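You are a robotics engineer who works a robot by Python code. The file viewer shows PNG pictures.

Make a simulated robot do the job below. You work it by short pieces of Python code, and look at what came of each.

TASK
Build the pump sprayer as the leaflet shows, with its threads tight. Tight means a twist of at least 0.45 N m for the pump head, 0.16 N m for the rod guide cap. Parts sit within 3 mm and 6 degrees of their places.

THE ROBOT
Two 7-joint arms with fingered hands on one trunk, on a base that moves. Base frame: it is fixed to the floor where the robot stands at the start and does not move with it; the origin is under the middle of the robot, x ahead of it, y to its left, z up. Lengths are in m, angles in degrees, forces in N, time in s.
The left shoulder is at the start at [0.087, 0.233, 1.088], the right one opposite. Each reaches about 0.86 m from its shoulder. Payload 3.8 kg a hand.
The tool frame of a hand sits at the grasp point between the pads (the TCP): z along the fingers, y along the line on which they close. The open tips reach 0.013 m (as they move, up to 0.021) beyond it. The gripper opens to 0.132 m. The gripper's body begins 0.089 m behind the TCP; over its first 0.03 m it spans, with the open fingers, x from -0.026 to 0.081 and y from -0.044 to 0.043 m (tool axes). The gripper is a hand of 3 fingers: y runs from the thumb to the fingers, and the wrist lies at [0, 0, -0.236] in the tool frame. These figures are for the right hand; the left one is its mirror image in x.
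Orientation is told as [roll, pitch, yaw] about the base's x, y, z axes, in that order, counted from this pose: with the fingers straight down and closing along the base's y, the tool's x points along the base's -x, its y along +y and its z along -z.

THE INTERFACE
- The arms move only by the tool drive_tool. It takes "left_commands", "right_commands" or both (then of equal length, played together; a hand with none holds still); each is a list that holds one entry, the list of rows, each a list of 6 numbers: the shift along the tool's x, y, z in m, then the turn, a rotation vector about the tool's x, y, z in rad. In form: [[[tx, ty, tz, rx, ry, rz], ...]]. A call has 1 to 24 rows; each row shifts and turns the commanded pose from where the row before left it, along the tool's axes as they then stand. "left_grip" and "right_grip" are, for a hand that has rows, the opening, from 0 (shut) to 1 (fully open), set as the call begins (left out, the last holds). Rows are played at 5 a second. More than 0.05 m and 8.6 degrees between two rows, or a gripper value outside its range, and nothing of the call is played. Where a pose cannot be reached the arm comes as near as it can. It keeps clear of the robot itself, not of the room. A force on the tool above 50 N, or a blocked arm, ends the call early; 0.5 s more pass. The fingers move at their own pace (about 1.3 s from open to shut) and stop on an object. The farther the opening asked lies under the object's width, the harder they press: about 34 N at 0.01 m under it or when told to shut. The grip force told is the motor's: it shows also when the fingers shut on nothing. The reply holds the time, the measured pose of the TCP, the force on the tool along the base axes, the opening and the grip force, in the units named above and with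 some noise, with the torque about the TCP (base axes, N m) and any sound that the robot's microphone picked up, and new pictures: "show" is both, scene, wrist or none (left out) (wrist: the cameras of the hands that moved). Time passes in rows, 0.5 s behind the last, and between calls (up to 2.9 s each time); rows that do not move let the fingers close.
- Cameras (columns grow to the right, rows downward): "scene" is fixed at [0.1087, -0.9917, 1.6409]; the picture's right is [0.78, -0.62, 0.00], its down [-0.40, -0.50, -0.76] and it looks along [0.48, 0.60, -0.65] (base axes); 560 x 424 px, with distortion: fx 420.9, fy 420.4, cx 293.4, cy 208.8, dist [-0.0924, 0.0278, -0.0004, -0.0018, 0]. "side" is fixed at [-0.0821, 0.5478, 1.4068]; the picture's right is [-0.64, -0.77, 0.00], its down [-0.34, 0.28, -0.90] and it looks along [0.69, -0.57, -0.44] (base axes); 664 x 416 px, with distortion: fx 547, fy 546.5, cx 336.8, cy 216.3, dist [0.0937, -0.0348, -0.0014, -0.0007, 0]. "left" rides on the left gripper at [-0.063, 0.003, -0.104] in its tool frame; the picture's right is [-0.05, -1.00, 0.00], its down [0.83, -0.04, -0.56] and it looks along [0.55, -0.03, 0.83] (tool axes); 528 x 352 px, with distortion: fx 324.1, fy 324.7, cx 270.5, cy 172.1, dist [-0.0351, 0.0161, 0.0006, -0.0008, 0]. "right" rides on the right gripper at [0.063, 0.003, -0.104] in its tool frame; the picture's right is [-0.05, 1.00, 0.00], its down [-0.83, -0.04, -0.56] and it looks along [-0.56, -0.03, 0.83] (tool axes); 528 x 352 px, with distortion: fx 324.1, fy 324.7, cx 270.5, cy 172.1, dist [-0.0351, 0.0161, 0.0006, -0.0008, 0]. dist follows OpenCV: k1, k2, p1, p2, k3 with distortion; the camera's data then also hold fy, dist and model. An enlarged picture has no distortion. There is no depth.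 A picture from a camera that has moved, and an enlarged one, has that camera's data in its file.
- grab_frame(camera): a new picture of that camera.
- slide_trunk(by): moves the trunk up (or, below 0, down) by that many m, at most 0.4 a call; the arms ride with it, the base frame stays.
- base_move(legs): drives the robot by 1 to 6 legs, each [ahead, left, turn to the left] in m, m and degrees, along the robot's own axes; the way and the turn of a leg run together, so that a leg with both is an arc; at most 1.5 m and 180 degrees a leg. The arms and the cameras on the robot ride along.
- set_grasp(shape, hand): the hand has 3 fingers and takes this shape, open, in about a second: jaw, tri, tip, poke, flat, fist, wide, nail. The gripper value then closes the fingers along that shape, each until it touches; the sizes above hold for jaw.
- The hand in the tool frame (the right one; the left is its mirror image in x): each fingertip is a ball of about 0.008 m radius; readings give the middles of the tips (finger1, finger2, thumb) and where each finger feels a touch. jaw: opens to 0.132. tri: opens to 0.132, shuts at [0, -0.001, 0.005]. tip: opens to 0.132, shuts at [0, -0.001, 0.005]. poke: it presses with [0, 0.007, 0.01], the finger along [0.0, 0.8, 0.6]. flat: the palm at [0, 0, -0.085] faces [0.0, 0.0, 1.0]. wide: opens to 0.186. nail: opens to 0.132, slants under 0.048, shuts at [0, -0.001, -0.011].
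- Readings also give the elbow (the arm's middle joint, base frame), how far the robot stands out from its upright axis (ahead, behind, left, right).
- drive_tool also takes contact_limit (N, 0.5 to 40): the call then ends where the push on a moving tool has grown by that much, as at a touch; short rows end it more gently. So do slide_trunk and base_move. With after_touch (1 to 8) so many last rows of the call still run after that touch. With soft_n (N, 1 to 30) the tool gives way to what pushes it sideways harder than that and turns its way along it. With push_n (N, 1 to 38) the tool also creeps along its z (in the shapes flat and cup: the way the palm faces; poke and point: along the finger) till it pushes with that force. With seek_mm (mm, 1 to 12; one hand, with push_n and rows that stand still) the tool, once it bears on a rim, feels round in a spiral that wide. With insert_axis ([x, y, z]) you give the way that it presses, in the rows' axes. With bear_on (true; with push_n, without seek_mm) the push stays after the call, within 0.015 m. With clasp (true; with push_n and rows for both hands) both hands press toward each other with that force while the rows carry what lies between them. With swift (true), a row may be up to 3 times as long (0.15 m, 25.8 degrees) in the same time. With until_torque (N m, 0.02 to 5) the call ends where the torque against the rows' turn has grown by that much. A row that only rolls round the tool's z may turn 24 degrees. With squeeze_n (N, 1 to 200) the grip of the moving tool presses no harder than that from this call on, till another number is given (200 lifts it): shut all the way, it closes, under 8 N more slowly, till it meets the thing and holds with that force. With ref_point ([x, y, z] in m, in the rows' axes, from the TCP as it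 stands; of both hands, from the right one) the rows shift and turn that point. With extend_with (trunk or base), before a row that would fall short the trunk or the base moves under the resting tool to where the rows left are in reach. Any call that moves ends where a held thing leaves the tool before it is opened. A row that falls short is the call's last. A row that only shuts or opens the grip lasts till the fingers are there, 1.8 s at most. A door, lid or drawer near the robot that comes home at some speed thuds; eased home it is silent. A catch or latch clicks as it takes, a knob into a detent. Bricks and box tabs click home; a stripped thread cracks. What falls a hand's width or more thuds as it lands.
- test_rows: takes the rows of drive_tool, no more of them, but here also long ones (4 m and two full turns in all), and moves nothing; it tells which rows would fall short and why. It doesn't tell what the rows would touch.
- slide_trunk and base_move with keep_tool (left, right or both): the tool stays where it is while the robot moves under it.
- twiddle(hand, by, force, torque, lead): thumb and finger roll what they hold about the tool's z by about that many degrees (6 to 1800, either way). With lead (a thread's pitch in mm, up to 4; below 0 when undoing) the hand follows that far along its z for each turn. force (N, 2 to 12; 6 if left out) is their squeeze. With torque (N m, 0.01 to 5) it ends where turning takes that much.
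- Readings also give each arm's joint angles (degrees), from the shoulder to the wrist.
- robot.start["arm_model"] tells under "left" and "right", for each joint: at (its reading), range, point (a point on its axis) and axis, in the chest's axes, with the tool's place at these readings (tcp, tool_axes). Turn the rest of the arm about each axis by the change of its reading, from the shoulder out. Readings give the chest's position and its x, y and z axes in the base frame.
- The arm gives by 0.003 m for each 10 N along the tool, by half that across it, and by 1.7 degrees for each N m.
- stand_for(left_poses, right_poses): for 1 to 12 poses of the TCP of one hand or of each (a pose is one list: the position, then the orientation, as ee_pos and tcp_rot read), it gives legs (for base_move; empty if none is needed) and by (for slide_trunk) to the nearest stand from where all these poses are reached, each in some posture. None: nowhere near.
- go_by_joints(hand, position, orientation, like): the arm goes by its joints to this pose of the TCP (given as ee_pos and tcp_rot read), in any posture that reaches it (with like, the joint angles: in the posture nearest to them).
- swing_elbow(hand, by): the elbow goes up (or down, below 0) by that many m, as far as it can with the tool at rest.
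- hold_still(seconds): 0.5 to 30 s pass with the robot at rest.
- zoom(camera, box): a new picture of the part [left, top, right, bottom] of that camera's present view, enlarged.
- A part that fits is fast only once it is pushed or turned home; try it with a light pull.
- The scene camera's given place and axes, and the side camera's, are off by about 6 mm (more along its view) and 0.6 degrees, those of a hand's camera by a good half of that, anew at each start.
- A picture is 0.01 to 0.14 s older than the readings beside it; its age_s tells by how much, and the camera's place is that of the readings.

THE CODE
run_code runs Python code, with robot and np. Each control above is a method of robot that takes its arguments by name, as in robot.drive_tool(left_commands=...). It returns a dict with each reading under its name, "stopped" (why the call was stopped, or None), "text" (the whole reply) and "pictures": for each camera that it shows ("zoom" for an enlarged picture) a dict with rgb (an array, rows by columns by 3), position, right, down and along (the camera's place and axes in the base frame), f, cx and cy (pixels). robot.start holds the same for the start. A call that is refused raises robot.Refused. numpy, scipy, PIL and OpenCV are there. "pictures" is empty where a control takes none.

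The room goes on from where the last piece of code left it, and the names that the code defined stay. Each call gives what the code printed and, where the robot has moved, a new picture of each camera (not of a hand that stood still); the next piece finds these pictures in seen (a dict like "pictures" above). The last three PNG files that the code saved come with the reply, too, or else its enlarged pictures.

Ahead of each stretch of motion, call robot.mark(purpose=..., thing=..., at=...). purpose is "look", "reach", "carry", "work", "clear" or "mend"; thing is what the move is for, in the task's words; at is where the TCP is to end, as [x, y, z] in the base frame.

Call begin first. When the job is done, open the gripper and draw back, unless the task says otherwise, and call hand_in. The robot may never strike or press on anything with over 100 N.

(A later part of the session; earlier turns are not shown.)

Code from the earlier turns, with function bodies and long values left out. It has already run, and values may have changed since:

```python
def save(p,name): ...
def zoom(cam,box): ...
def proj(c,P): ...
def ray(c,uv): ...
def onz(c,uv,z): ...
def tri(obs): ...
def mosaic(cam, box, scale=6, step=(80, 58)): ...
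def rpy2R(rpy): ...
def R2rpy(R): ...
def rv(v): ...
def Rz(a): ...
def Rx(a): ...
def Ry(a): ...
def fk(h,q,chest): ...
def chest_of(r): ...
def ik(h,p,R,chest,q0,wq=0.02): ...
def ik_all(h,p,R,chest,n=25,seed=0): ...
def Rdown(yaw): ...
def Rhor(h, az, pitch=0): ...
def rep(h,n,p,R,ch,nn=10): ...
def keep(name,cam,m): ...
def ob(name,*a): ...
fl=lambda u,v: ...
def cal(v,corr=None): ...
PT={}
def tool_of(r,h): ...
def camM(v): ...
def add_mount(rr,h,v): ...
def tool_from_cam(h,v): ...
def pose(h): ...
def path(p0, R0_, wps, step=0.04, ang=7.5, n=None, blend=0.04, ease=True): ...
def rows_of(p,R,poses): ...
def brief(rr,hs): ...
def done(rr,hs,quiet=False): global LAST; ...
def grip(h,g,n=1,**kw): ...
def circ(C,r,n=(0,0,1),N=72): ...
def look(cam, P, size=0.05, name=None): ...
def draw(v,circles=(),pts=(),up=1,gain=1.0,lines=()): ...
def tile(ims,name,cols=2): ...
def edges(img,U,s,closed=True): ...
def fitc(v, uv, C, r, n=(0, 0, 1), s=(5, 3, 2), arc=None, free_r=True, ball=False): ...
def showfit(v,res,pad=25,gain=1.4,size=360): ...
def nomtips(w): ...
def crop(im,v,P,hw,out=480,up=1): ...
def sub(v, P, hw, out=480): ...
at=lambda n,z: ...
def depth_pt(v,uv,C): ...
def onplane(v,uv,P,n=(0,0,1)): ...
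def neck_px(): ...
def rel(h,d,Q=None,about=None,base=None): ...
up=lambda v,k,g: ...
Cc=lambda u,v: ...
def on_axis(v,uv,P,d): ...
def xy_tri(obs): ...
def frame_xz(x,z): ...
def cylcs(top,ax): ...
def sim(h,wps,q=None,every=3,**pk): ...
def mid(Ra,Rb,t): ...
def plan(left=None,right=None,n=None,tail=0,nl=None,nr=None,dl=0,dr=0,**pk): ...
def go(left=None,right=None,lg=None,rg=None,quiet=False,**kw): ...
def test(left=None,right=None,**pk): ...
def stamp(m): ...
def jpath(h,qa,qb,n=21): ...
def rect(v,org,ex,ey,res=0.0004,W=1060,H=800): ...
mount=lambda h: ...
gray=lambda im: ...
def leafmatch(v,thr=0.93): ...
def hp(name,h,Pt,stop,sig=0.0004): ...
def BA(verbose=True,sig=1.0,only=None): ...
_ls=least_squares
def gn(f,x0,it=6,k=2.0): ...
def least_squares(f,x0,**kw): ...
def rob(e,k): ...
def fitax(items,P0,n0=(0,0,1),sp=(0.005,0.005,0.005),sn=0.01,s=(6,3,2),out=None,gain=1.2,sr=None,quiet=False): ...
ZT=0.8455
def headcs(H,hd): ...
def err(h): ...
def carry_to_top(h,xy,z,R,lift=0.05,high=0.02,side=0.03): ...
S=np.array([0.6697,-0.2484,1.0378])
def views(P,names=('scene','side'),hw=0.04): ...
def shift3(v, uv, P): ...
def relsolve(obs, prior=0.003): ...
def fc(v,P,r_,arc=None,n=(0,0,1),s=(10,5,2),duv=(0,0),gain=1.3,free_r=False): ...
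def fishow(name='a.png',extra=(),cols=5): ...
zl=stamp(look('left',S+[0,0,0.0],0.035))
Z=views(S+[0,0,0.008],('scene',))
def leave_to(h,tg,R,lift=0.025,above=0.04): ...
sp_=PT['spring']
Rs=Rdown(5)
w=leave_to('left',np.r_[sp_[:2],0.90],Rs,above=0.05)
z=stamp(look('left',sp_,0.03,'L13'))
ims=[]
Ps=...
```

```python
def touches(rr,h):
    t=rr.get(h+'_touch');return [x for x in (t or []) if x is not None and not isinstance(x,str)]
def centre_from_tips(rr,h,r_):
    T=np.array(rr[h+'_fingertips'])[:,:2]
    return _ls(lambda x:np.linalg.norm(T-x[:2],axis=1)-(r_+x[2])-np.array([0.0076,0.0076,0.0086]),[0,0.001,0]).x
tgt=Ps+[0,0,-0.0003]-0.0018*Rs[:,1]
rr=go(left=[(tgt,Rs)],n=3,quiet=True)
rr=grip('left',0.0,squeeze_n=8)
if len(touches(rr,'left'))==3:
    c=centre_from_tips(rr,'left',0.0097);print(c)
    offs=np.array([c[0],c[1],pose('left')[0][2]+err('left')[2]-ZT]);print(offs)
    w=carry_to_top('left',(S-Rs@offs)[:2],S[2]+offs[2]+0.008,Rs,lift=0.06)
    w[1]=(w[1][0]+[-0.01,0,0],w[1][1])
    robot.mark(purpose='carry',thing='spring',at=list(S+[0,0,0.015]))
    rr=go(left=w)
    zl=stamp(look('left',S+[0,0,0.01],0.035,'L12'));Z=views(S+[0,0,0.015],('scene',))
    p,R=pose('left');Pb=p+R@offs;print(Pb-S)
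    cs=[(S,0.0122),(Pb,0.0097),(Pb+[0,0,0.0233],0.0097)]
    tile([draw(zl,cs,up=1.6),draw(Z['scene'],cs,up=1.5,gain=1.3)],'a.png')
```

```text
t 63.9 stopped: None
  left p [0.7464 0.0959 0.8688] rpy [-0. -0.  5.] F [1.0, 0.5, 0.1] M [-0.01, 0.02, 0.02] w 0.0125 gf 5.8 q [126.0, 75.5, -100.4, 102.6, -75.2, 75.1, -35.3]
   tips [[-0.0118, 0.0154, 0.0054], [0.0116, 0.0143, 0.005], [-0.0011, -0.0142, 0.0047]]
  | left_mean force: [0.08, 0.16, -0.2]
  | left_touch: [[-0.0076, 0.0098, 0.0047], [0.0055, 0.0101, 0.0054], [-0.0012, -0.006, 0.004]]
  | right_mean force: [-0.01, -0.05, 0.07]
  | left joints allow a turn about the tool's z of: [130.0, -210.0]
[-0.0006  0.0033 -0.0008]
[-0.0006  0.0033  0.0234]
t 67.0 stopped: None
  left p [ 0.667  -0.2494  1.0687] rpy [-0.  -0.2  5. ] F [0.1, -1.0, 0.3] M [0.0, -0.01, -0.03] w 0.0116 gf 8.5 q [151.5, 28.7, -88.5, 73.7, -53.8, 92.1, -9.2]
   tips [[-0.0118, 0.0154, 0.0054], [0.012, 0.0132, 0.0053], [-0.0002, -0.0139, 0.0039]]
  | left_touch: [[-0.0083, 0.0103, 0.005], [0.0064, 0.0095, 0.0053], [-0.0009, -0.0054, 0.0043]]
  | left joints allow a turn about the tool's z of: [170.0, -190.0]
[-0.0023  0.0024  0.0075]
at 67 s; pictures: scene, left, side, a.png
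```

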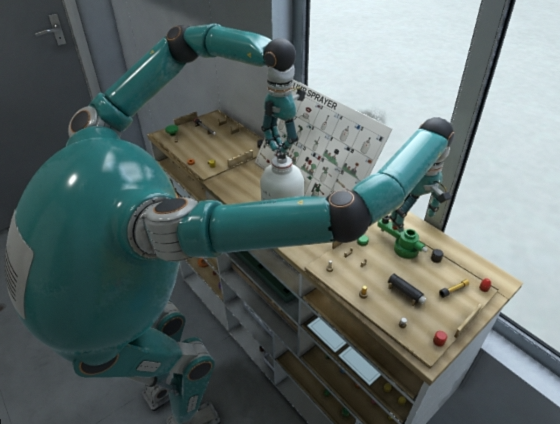

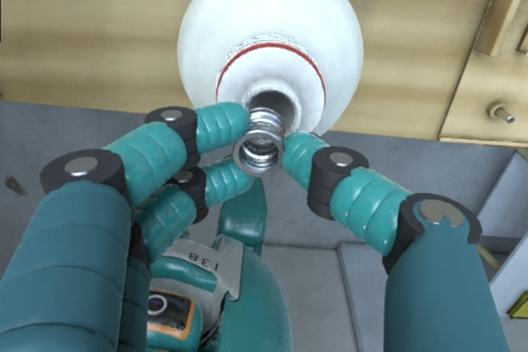

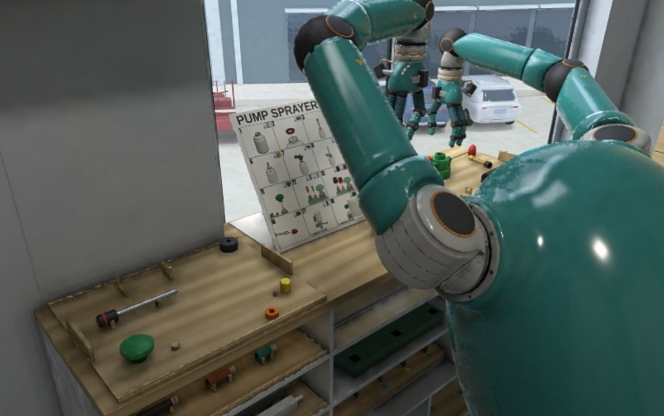

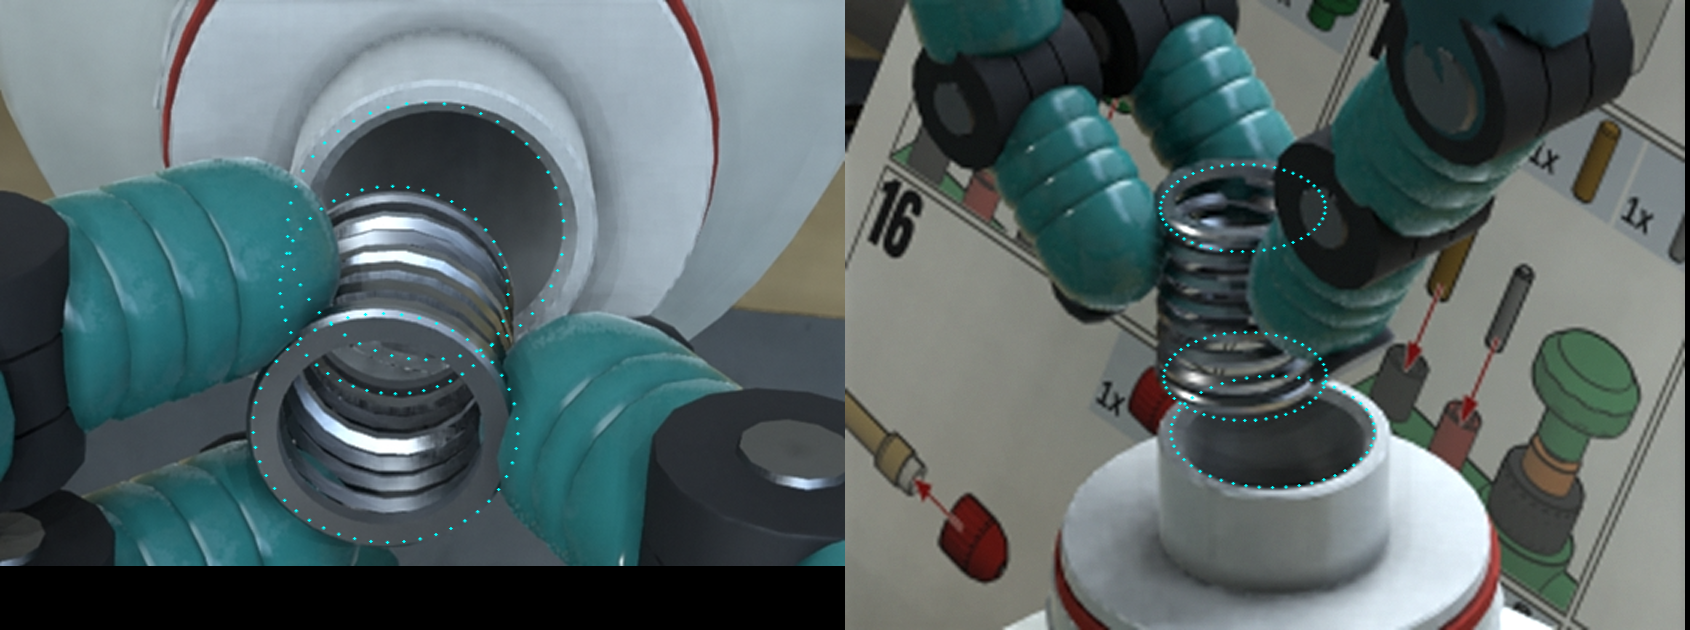

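```python
d=np.array([0.0023,-0.0036,0])
rr=go(left=[rel('left',d+[0,0,-0.003]),rel('left',d+[0,0,-0.018])],step=0.004,blend=0.0005,ease=False,contact_limit=2.5)
zl=stamp(look('left',S+[0,0,0.005],0.035));Z=views(S+[0,0,0.008],('scene',))
tile([draw(zl,[],up=1.6),draw(Z['scene'],[],up=1.5,gain=1.3)],'a.png')
```

```text
t 68.6 stopped: None
  left p [ 0.6704 -0.2543  1.0513] rpy [-0.1 -0.1  5.1] F [0.2, 0.8, 0.2] M [0.0, -0.02, -0.01] w 0.0116 gf 8.1 q [150.2, 28.0, -89.0, 74.4, -54.8, 90.3, -8.7]
   tips [[-0.0118, 0.0154, 0.0054], [0.012, 0.0132, 0.0053], [-0.0002, -0.0139, 0.0039]]
  | left_touch: [[-0.008, 0.0103, 0.0061], [0.0063, 0.0084, 0.0048], [-0.0003, -0.0061, 0.0039]]
  | left joints allow a turn about the tool's z of: [170.0, -200.0]
at 69 s; pictures: scene, left, side, a.png
```

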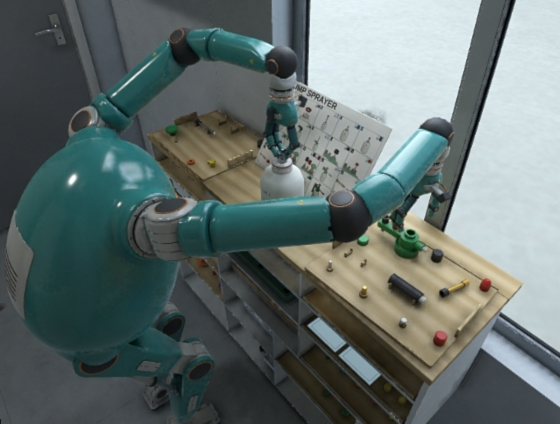

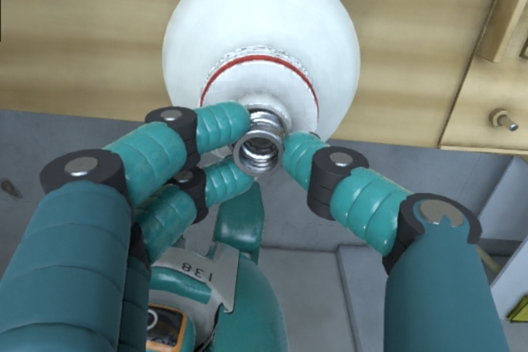

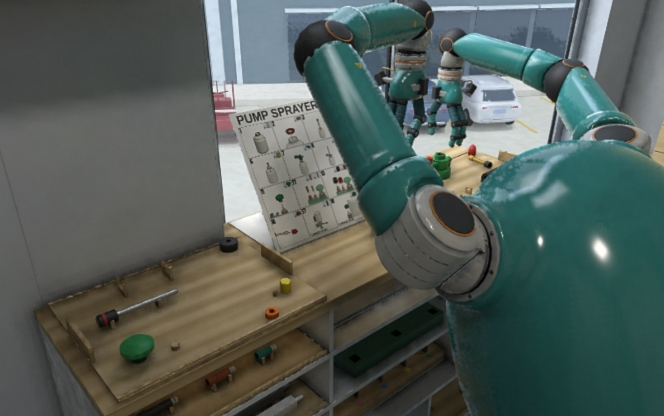

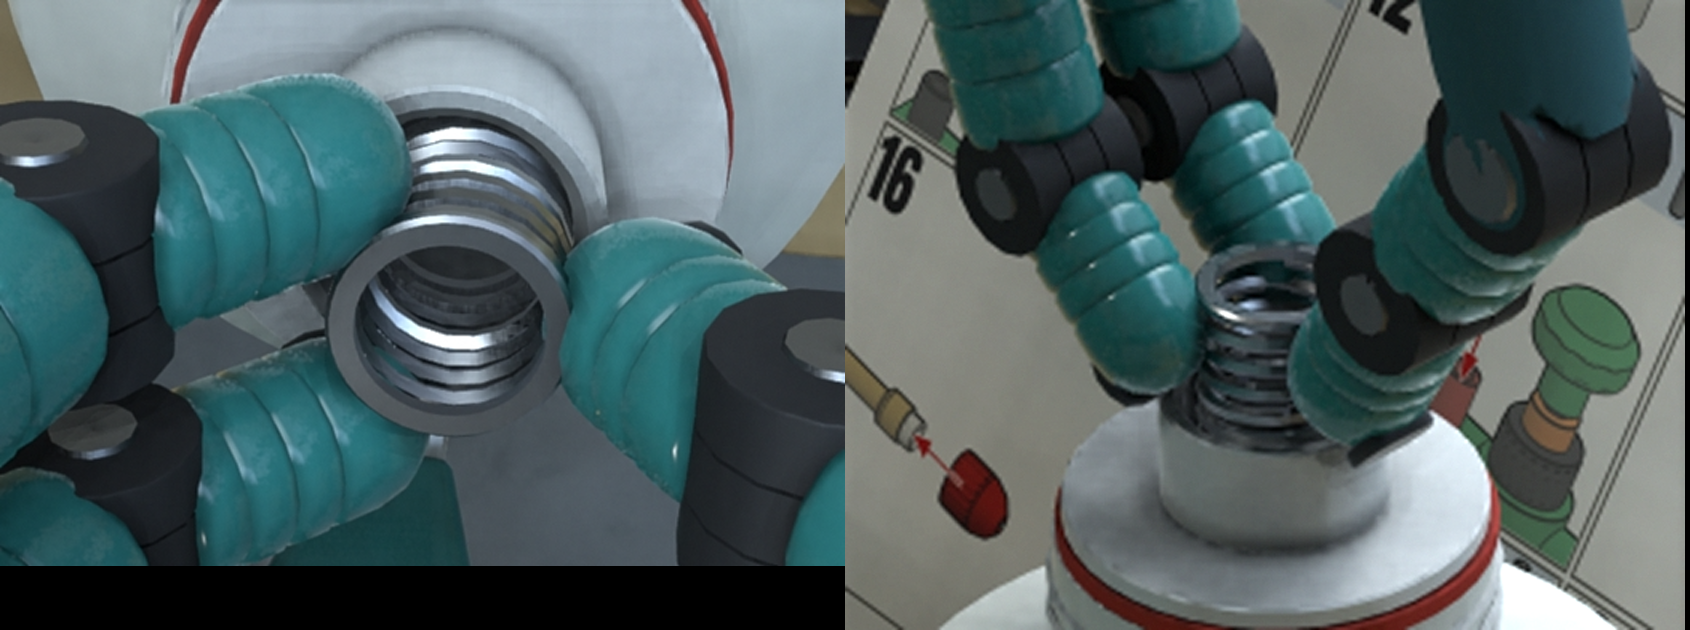

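```python
robot.mark(purpose='clear',thing='spring',at=list(pose('left')[0]))
rr=grip('left',0.28)
ims=[draw(look('left',S,0.035),gain=1.2)]
if 'thud' in rr['text']:
    yl=PT['yellow'];Ry_=Rdown(-78)
    w=leave_to('left',np.r_[yl[:2],0.897],Ry_,above=0.05)
    robot.mark(purpose='reach',thing='yellow plug',at=[yl[0],yl[1],0.866])
    rr=go(left=w)
    z=stamp(look('left',yl,0.03,'L14'))
    Py,_=fitax([('L14',-0.0015,0.010,(170,370)),('L14',0,0.0085,(20,160))],yl-err('left')*[0,0,1],sp=(0.003,0.003,0.0003),s=(8,4,2),out=ims,sr=0.3)
    ims.append(draw(z,[(yl,0.0085)],gain=1.4))
tile(ims,'a.png',3)
```

```text
t 69.7 stopped: None
  left p [ 0.6703 -0.2542  1.0515] rpy [-0.1 -0.1  5.1] F [0.6, 1.2, 0.6] M [0.0, 0.0, 0.0] w 0.0356 gf 0.1 q [150.2, 28.1, -88.9, 74.4, -54.8, 90.3, -8.8]
   tips [[-0.0122, 0.0254, 0.0059], [0.0124, 0.0261, 0.0042], [-0.0004, -0.0269, 0.0042]]
  | left_mean force: [0.13, -0.09, -0.12]
  | right_mean force: [-0.01, -0.08, 0.0]
  | left joints allow a turn about the tool's z of: [170.0, -200.0]
at 70 s; pictures: scene, left, side, a.png
```

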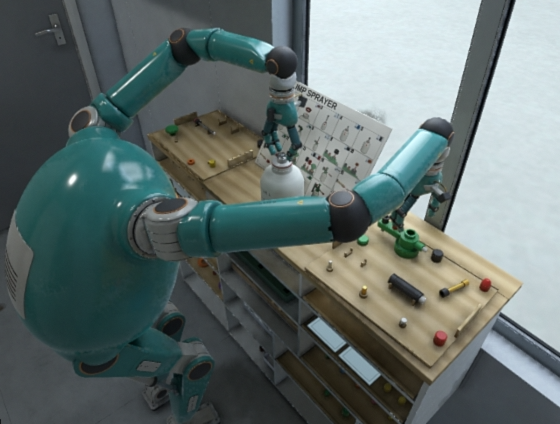

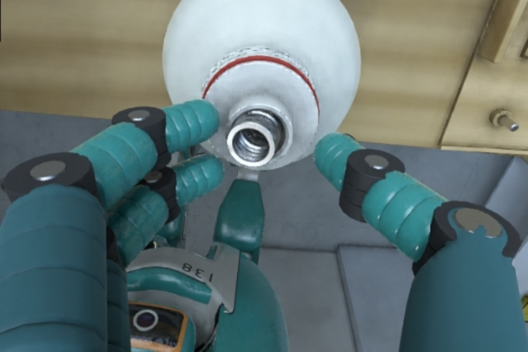

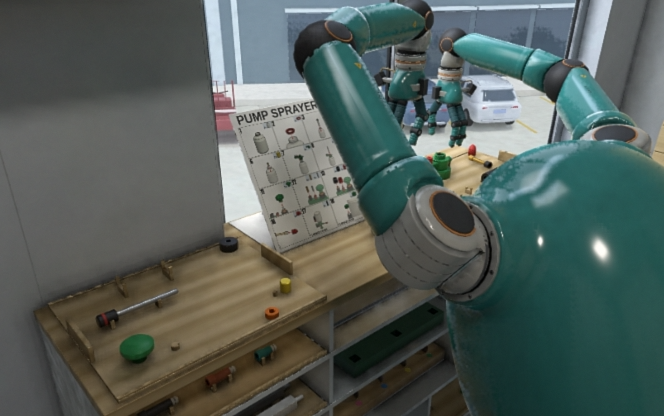

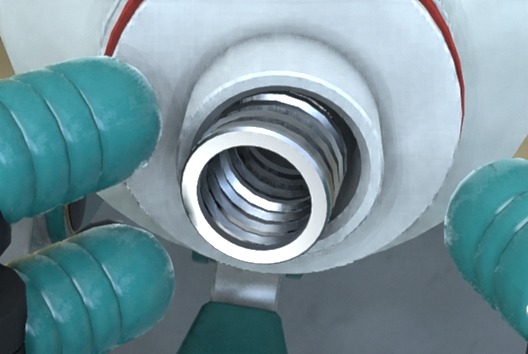

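```python
zl=stamp(look('left',S+[0,0,0.005],0.03));zc=look('scene',S+[0,0,0.008],0.04);ims=[]
Pt,nt=fitax([(zl,0,0.0096,None),(zl,0,0.0076,None)],S+[0,0.002,0.011],n0=(0,0.2,1),sn=10,s=(14,8,4,2),out=ims,sr=0.02,gain=1)
p,R=pose('left');print(R.T@(Pt-p),R.T@nt)
tile([draw(zl,[],up=1.6),draw(zc,[],up=1.5,gain=1.3)]+ims,'a.png')
```

```text
fit [ 0.668  -0.2467  1.0419] axis [-0.1525  0.2693  0.9509] tilt 9.9 err [0.95, 0.74] ('dr', array([ 0., -0.]))
[0.0017 0.0077 0.0096] [ 0.1272  0.2804 -0.9514]
at 70 s; pictures: a.png
```

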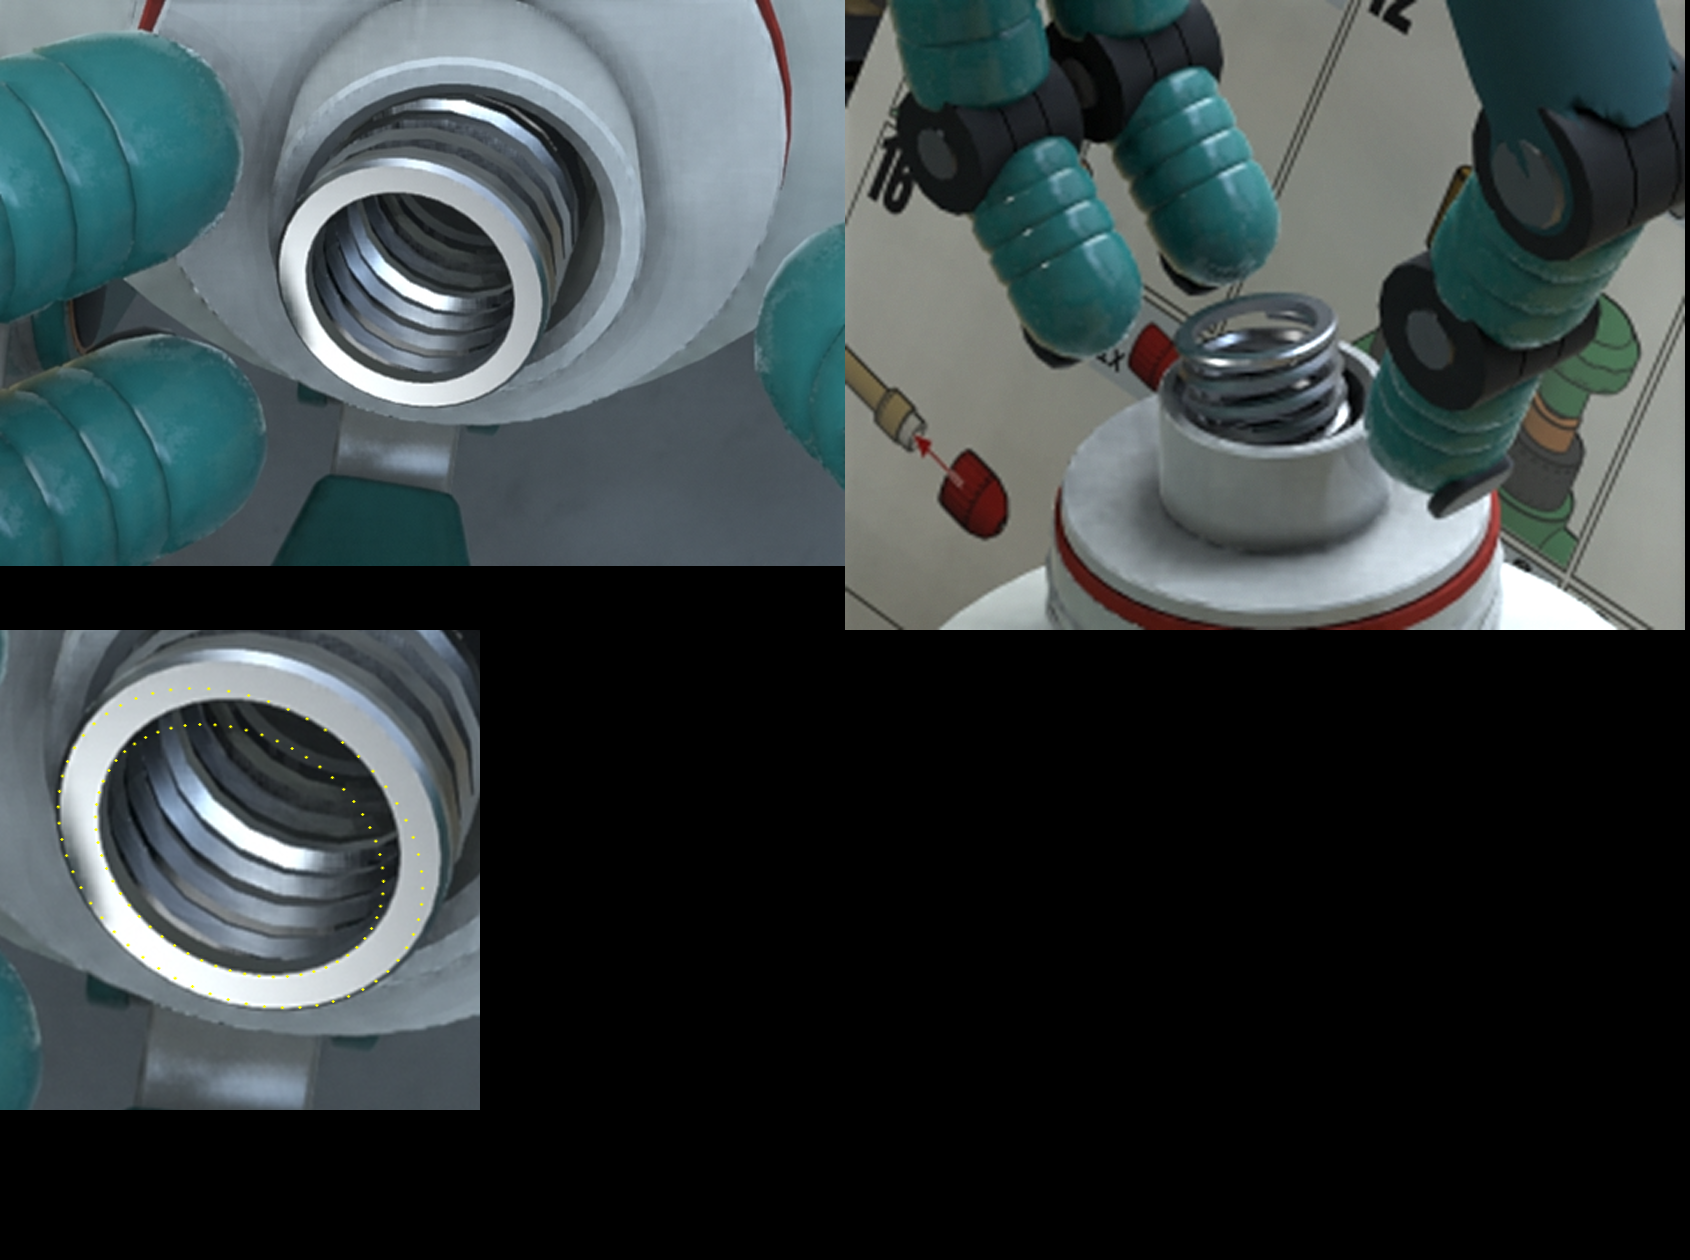

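```python
robot.mark(purpose='mend',thing='spring',at=list(pose('left')[0]))
rr=grip('left',0.108,squeeze_n=2)
zl=stamp(look('left',S+[0,0,0.005],0.03));zc=look('scene',S+[0,0,0.008],0.04)
tile([draw(zl,[],up=1.6),draw(zc,[],up=1.5,gain=1.3)],'a.png')
```

```text
t 71.8 stopped: None
  left p [ 0.6703 -0.2542  1.0514] rpy [-0.1 -0.1  5.1] F [-0.1, -0.1, 0.5] M [-0.02, 0.0, 0.01] w 0.0157 gf 0.0 q [150.2, 28.1, -88.9, 74.4, -54.8, 90.3, -8.8]
   tips [[-0.0125, 0.0141, 0.0051], [0.0125, 0.0152, 0.0047], [-0.0002, -0.0175, 0.0034]]
  | left_mean force: [0.0, -0.06, 0.14]
  | right_mean force: [-0.11, 0.03, 0.11]
  | left joints allow a turn about the tool's z of: [170.0, -200.0]
at 72 s; pictures: scene, left, side, a.png
```

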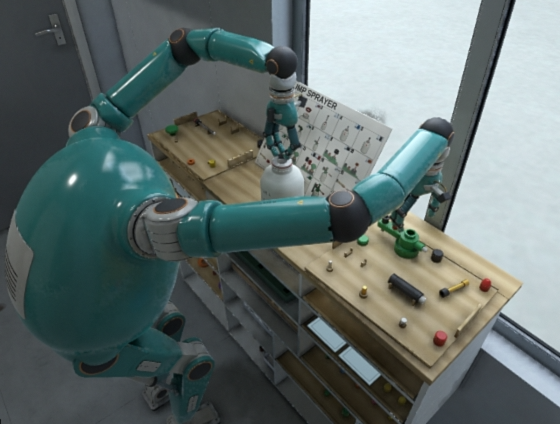

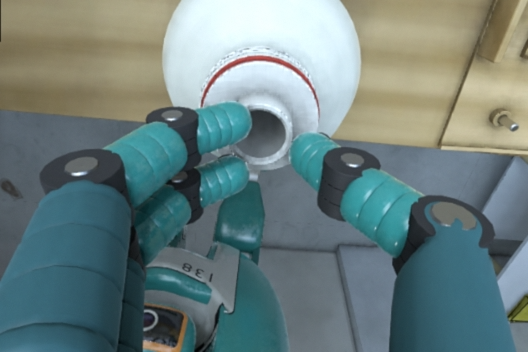

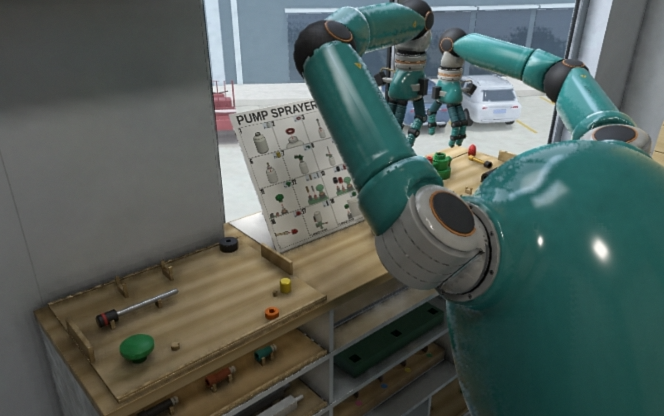

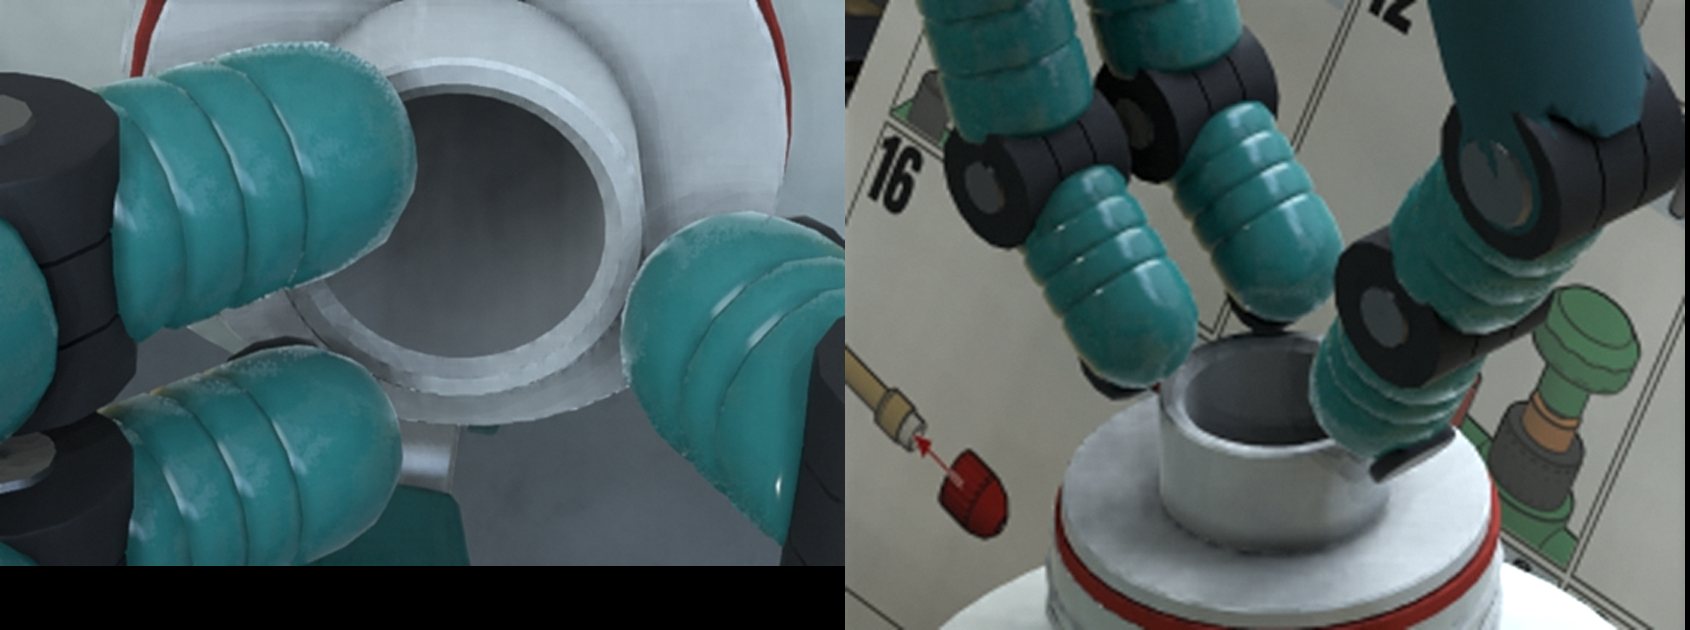

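```python
yl=PT['yellow'];Ry_=Rdown(-78)
w=leave_to('left',np.r_[yl[:2],0.897],Ry_,above=0.05)
robot.mark(purpose='reach',thing='yellow plug',at=[yl[0],yl[1],0.866])
rr=go(left=w,lg=0.28)
z=stamp(look('left',yl,0.04,'L14'));ims=[]
Py,_=fitax([('L14',-0.0015,0.010,(170,370)),('L14',0,0.0085,(20,160))],yl-err('left')*[0,0,1],sp=(0.003,0.003,0.0003),s=(8,4,2),out=ims,sr=0.3)
ims.append(draw(z,[(yl,0.0085)],gain=1.4))
tile(ims,'a.png',3)
```

```text
t 75.0 stopped: None
  left p [0.6321 0.0805 0.8978] rpy [  0.1  -0.1 -78.3] F [0.3, 0.0, -0.4] M [0.03, -0.01, -0.01] w 0.0374 gf 0.1 q [117.7, 86.6, -82.7, 128.4, -77.3, 82.5, -101.5]
   tips [[-0.0118, 0.0275, 0.005], [0.0115, 0.0263, 0.0051], [0.0003, -0.0273, 0.0036]]
  | left joints allow a turn about the tool's z of: [70.0, -270.0]
fit [0.6317 0.0799 0.8664] axis [ 0. -0.  1.] tilt 0.0 err [0.23, 0.24] ('dr', array([0.25, 0.25]))
at 75 s; pictures: scene, left, side, a.png
```

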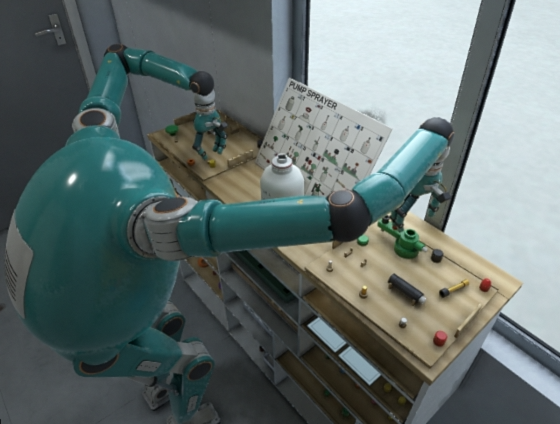

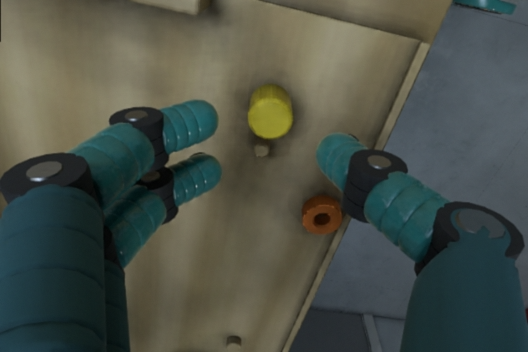

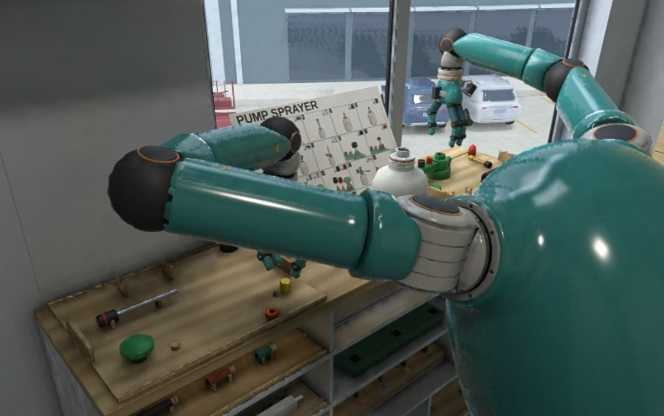

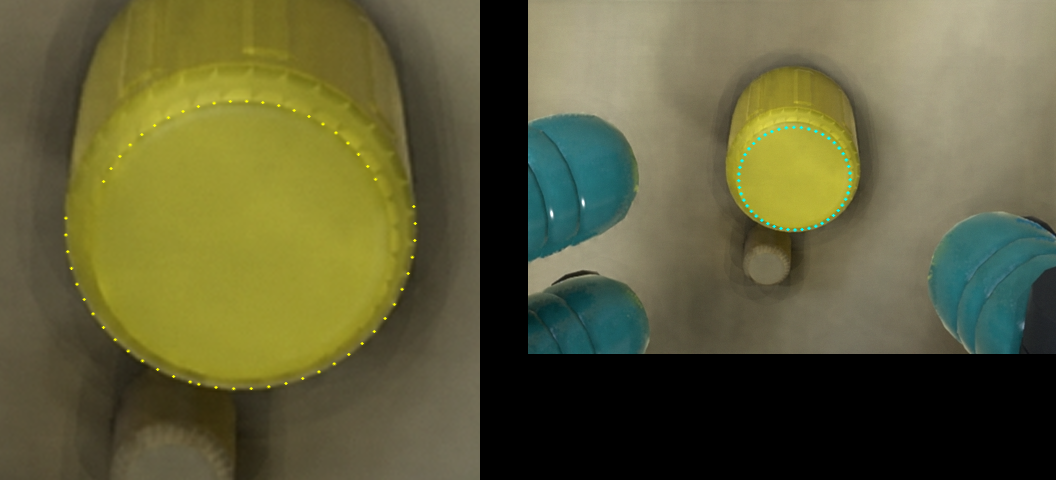

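```python
tgt=Py+[0,0,-0.0003]-0.0018*Ry_[:,1]
rr=go(left=[(tgt,Ry_)],n=3,quiet=True)
rr=grip('left',0.0,squeeze_n=8)
if len(touches(rr,'left'))==3:
    c=centre_from_tips(rr,'left',0.0103);print(c)
    offs=np.array([c[0],c[1],pose('left')[0][2]+err('left')[2]-ZT]);print(offs)
    w=carry_to_top('left',(S-Ry_@offs)[:2]+[0.0005,-0.002],S[2]+offs[2]+0.007,Ry_,lift=0.06)
    robot.mark(purpose='carry',thing='yellow plug',at=list(S+[0,0,0.014]))
    rr=go(left=w)
    zl=stamp(look('left',S+[0,0,0.01],0.035,'L12'));Z=views(S+[0,0,0.015],('scene',))
    p,R=pose('left');Pb=p+R@offs;print(Pb-S)
    cs=[(S,0.0122),(Pb+[0,0,0.0015],0.0103),(Pb+[0,0,0.0207],0.0087)]
    tile([draw(zl,cs,up=1.6),draw(Z['scene'],cs,up=1.5,gain=1.3)],'a.png')
```

```text
t 77.5 stopped: None
  left p [0.6305 0.0798 0.868 ] rpy [ -0.1  -0.1 -78.3] F [0.6, -0.4, 0.1] M [-0.02, -0.03, 0.02] w 0.0113 gf 5.4 q [114.0, 85.4, -84.0, 129.3, -81.8, 79.3, -100.0]
   tips [[-0.0121, 0.0128, 0.0058], [0.0124, 0.014, 0.0058], [0.0007, -0.017, 0.0053]]
  | left_mean force: [0.08, 0.06, 0.48]
  | left_touch: [[-0.0072, 0.0091, 0.0059], [0.0074, 0.0091, 0.0064], [0.0002, -0.0087, 0.0052]]
  | right_mean force: [-0.02, -0.02, 0.05]
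  | left joints allow a turn about the tool's z of: [70.0, -270.0]
[ 0.0007  0.0013 -0.0006]
[0.0007 0.0013 0.0225]
t 80.6 stopped: None
  left p [ 0.6714 -0.2525  1.0638] rpy [ -0.3   0.3 -77.7] F [-0.3, -0.3, -0.1] M [0.03, -0.02, -0.02] w 0.0116 gf 6.9 q [145.1, 27.0, -78.9, 72.0, -61.8, 97.9, -89.2]
   tips [[-0.0116, 0.0131, 0.0058], [0.0119, 0.0127, 0.006], [0.0002, -0.0147, 0.0038]]
  | left_touch: [[-0.0073, 0.009, 0.0046], [0.0064, 0.0094, 0.0055], [-0.0001, -0.0075, 0.003]]
  | left joints allow a turn about the tool's z of: [80.0, -280.0]
[ 0.0026 -0.003   0.0035]
at 81 s; pictures: scene, left, side, a.png
```

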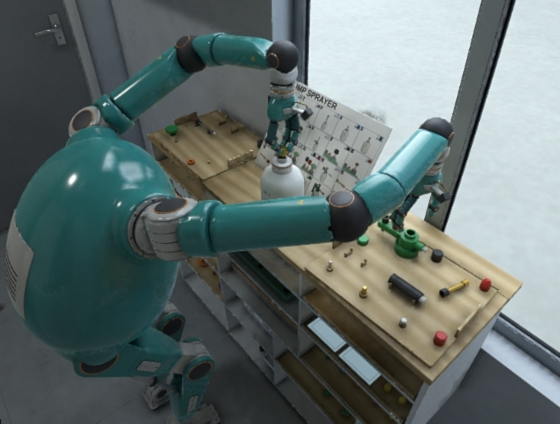

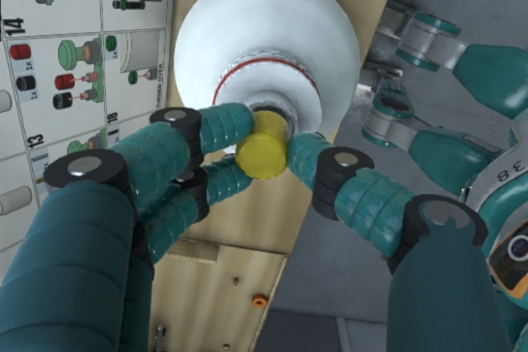

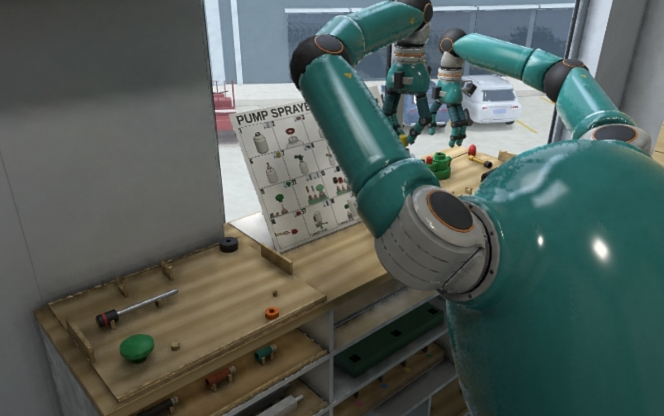

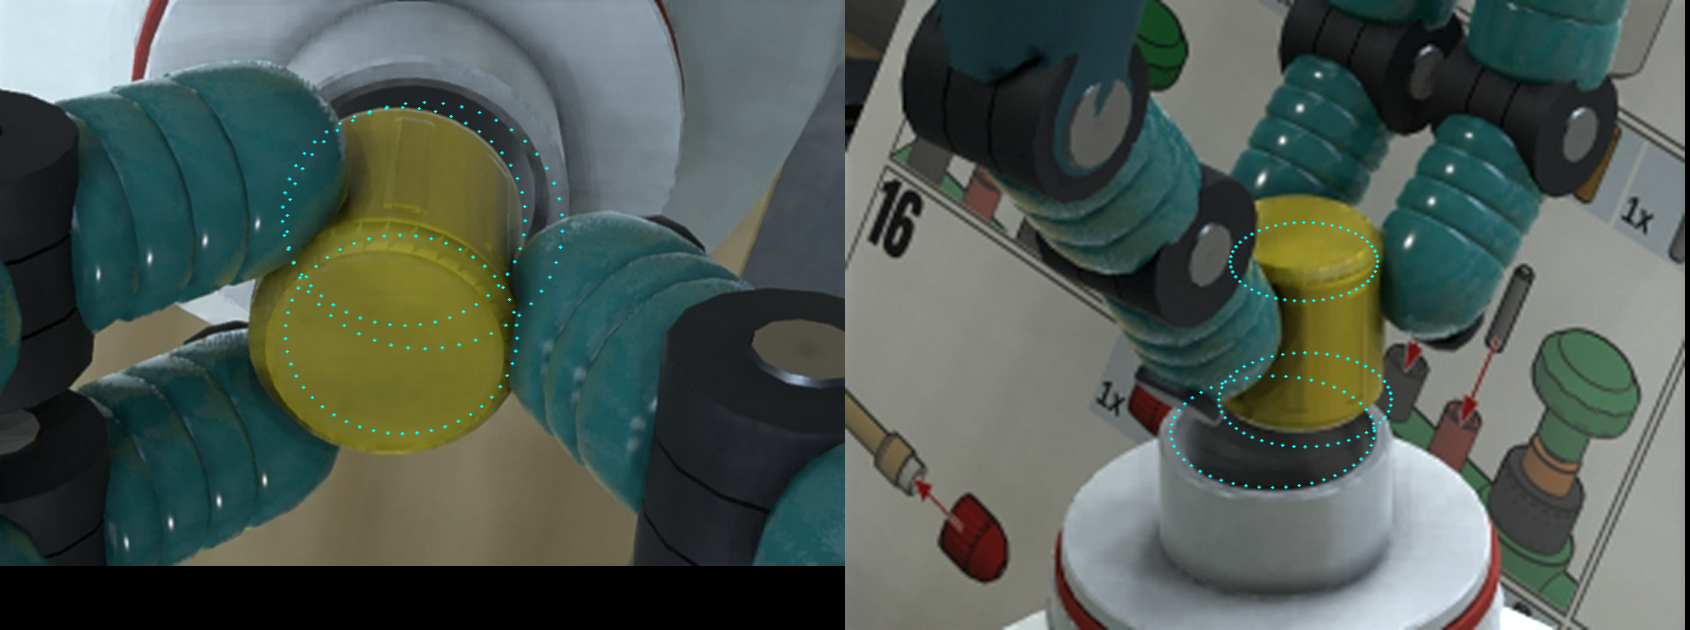

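```python
zc=Z['scene'];Pf=Pb+[0,0,0.0015]
o=[(zl,fc(zl,Pf,0.0103,(10,120),duv=(-3,0),s=(3,2)),Pf,fc(zl,S,0.0122,(0,120),duv=(-9,-16),s=(3,2)),S),
   (zc,fc(zc,Pf,0.0103,(230,360),duv=(-4,-11),s=(3,2)),Pf,fc(zc,S,0.0122,(190,350),s=(3,2)),S)]
x=relsolve(o);print('part-target',Pb+x-S);fishow()
```

```text
rel corr mm [-1.   0.9  2.4] resid mm [ 0.  0.  0.  0. -0. -0.]
part-target [ 0.0016 -0.0021  0.0059]
at 81 s; pictures: a.png
```

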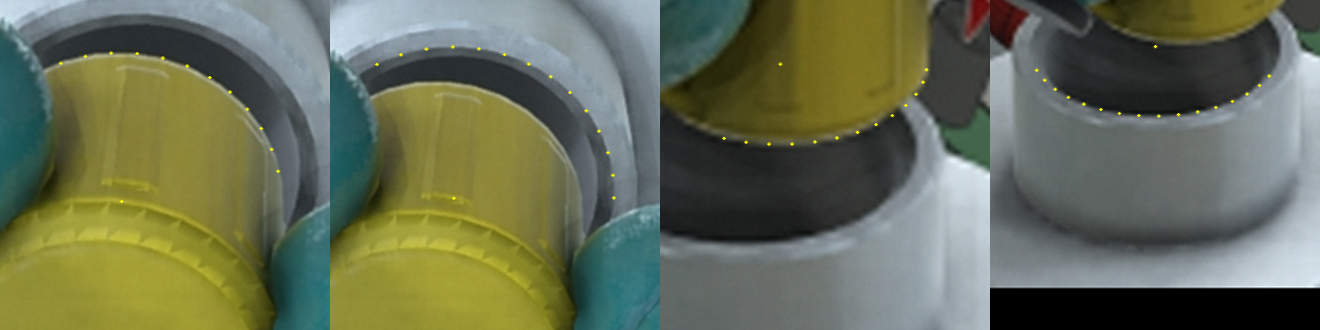

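```python
d=np.array([-0.0016,0.0021,0])
rr=go(left=[rel('left',d+[0,0,-0.002]),rel('left',d+[0,0,-0.0145])],step=0.0035,blend=0.0005,ease=False,contact_limit=2.5,squeeze_n=4)
zl=stamp(look('left',S+[0,0,0.005],0.035));Z=views(S+[0,0,0.008],('scene',))
tile([draw(zl,[],up=1.6),draw(Z['scene'],[],up=1.5,gain=1.3)],'a.png')
```

```text
t 82.3 stopped: stopped in row 5 (left hand): the force on the tool changed by as much as was asked; the commanded pose now lies on the row's line, as far along as the tool got
  left p [ 0.6684 -0.2485  1.0525] rpy [ -0.1   0.1 -77.7] F [0.0, 0.0, 1.0] M [0.04, 0.02, -0.01] w 0.0112 gf 4.0 q [143.9, 28.1, -79.0, 75.3, -62.5, 96.3, -87.7]
   tips [[-0.0116, 0.0131, 0.0058], [0.0119, 0.0127, 0.006], [0.0002, -0.0161, 0.0036]]
  | left_touch: [[-0.0075, 0.0094, 0.005], [0.0071, 0.009, 0.0073], [-0.0003, -0.0093, 0.0044]]
  | left joints allow a turn about the tool's z of: [90.0, -280.0]
  | stopped in row 5 (left hand): the force on the tool changed by as much as was asked; the commanded pose now lies on the row's line, as far along as the tool got
at 82 s; pictures: scene, left, side, a.png
```

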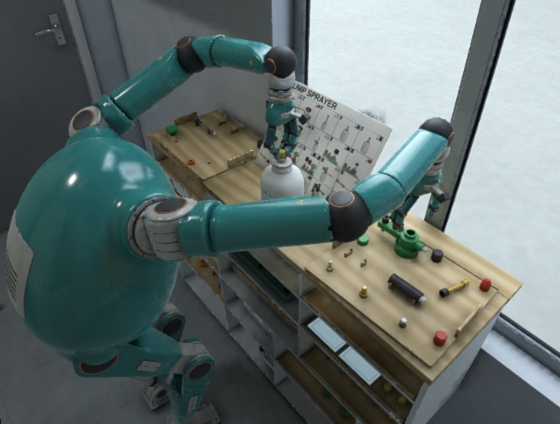

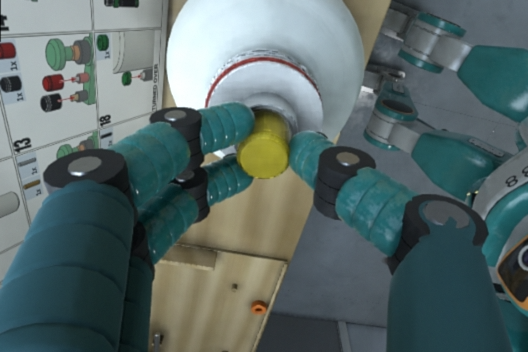

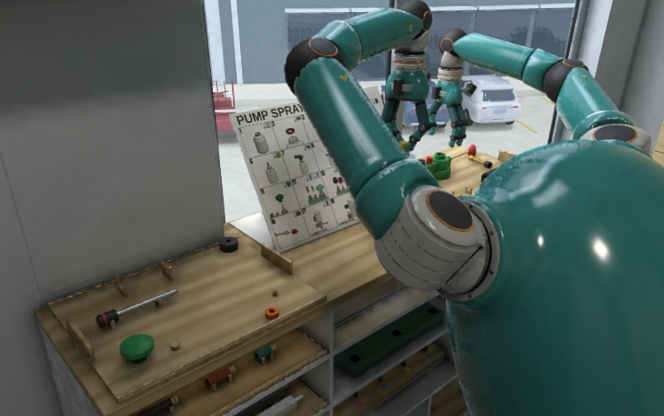

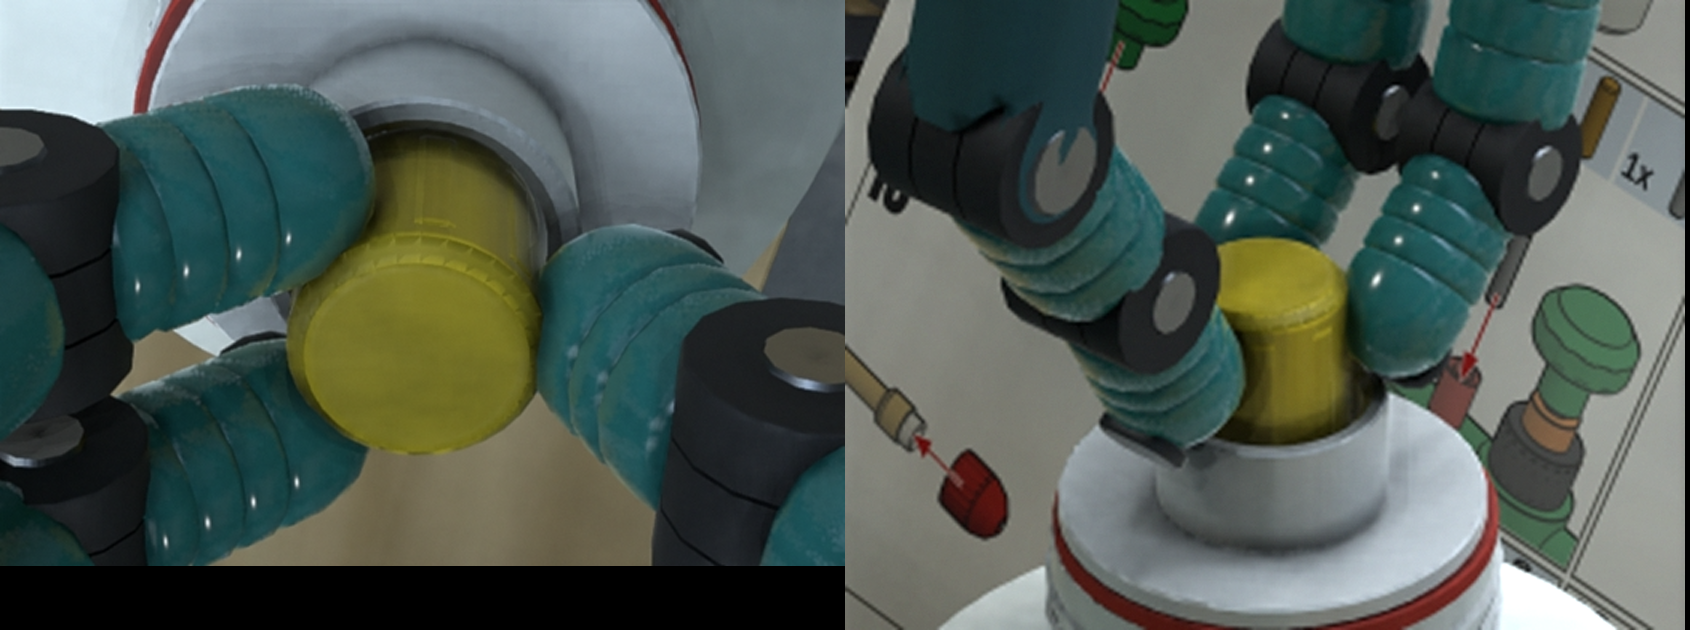

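```python
robot.mark(purpose='clear',thing='yellow plug',at=list(pose('left')[0]))
rr=grip('left',0.128)
zl=stamp(look('left',S+[0,0,0.005],0.035));Z=views(S+[0,0,0.008],('scene',))
tile([draw(zl,[],up=1.6),draw(Z['scene'],[],up=1.5,gain=1.3)],'a.png')
```

```text
t 83.2 stopped: None
  left p [ 0.6683 -0.2486  1.0521] rpy [ -0.1   0.1 -77.7] F [0.3, 0.5, -0.4] M [0.0, -0.05, 0.03] w 0.0163 gf 0.0 q [143.9, 28.1, -79.0, 75.3, -62.5, 96.3, -87.7]
   tips [[-0.0118, 0.0155, 0.0055], [0.0125, 0.0164, 0.006], [0.0003, -0.0174, 0.0035]]
  | left_mean force: [-0.05, 0.04, 0.77]
  | right_mean force: [0.27, 0.05, 0.32]
  | left joints allow a turn about the tool's z of: [90.0, -280.0]
at 83 s; pictures: scene, left, side, a.png
```

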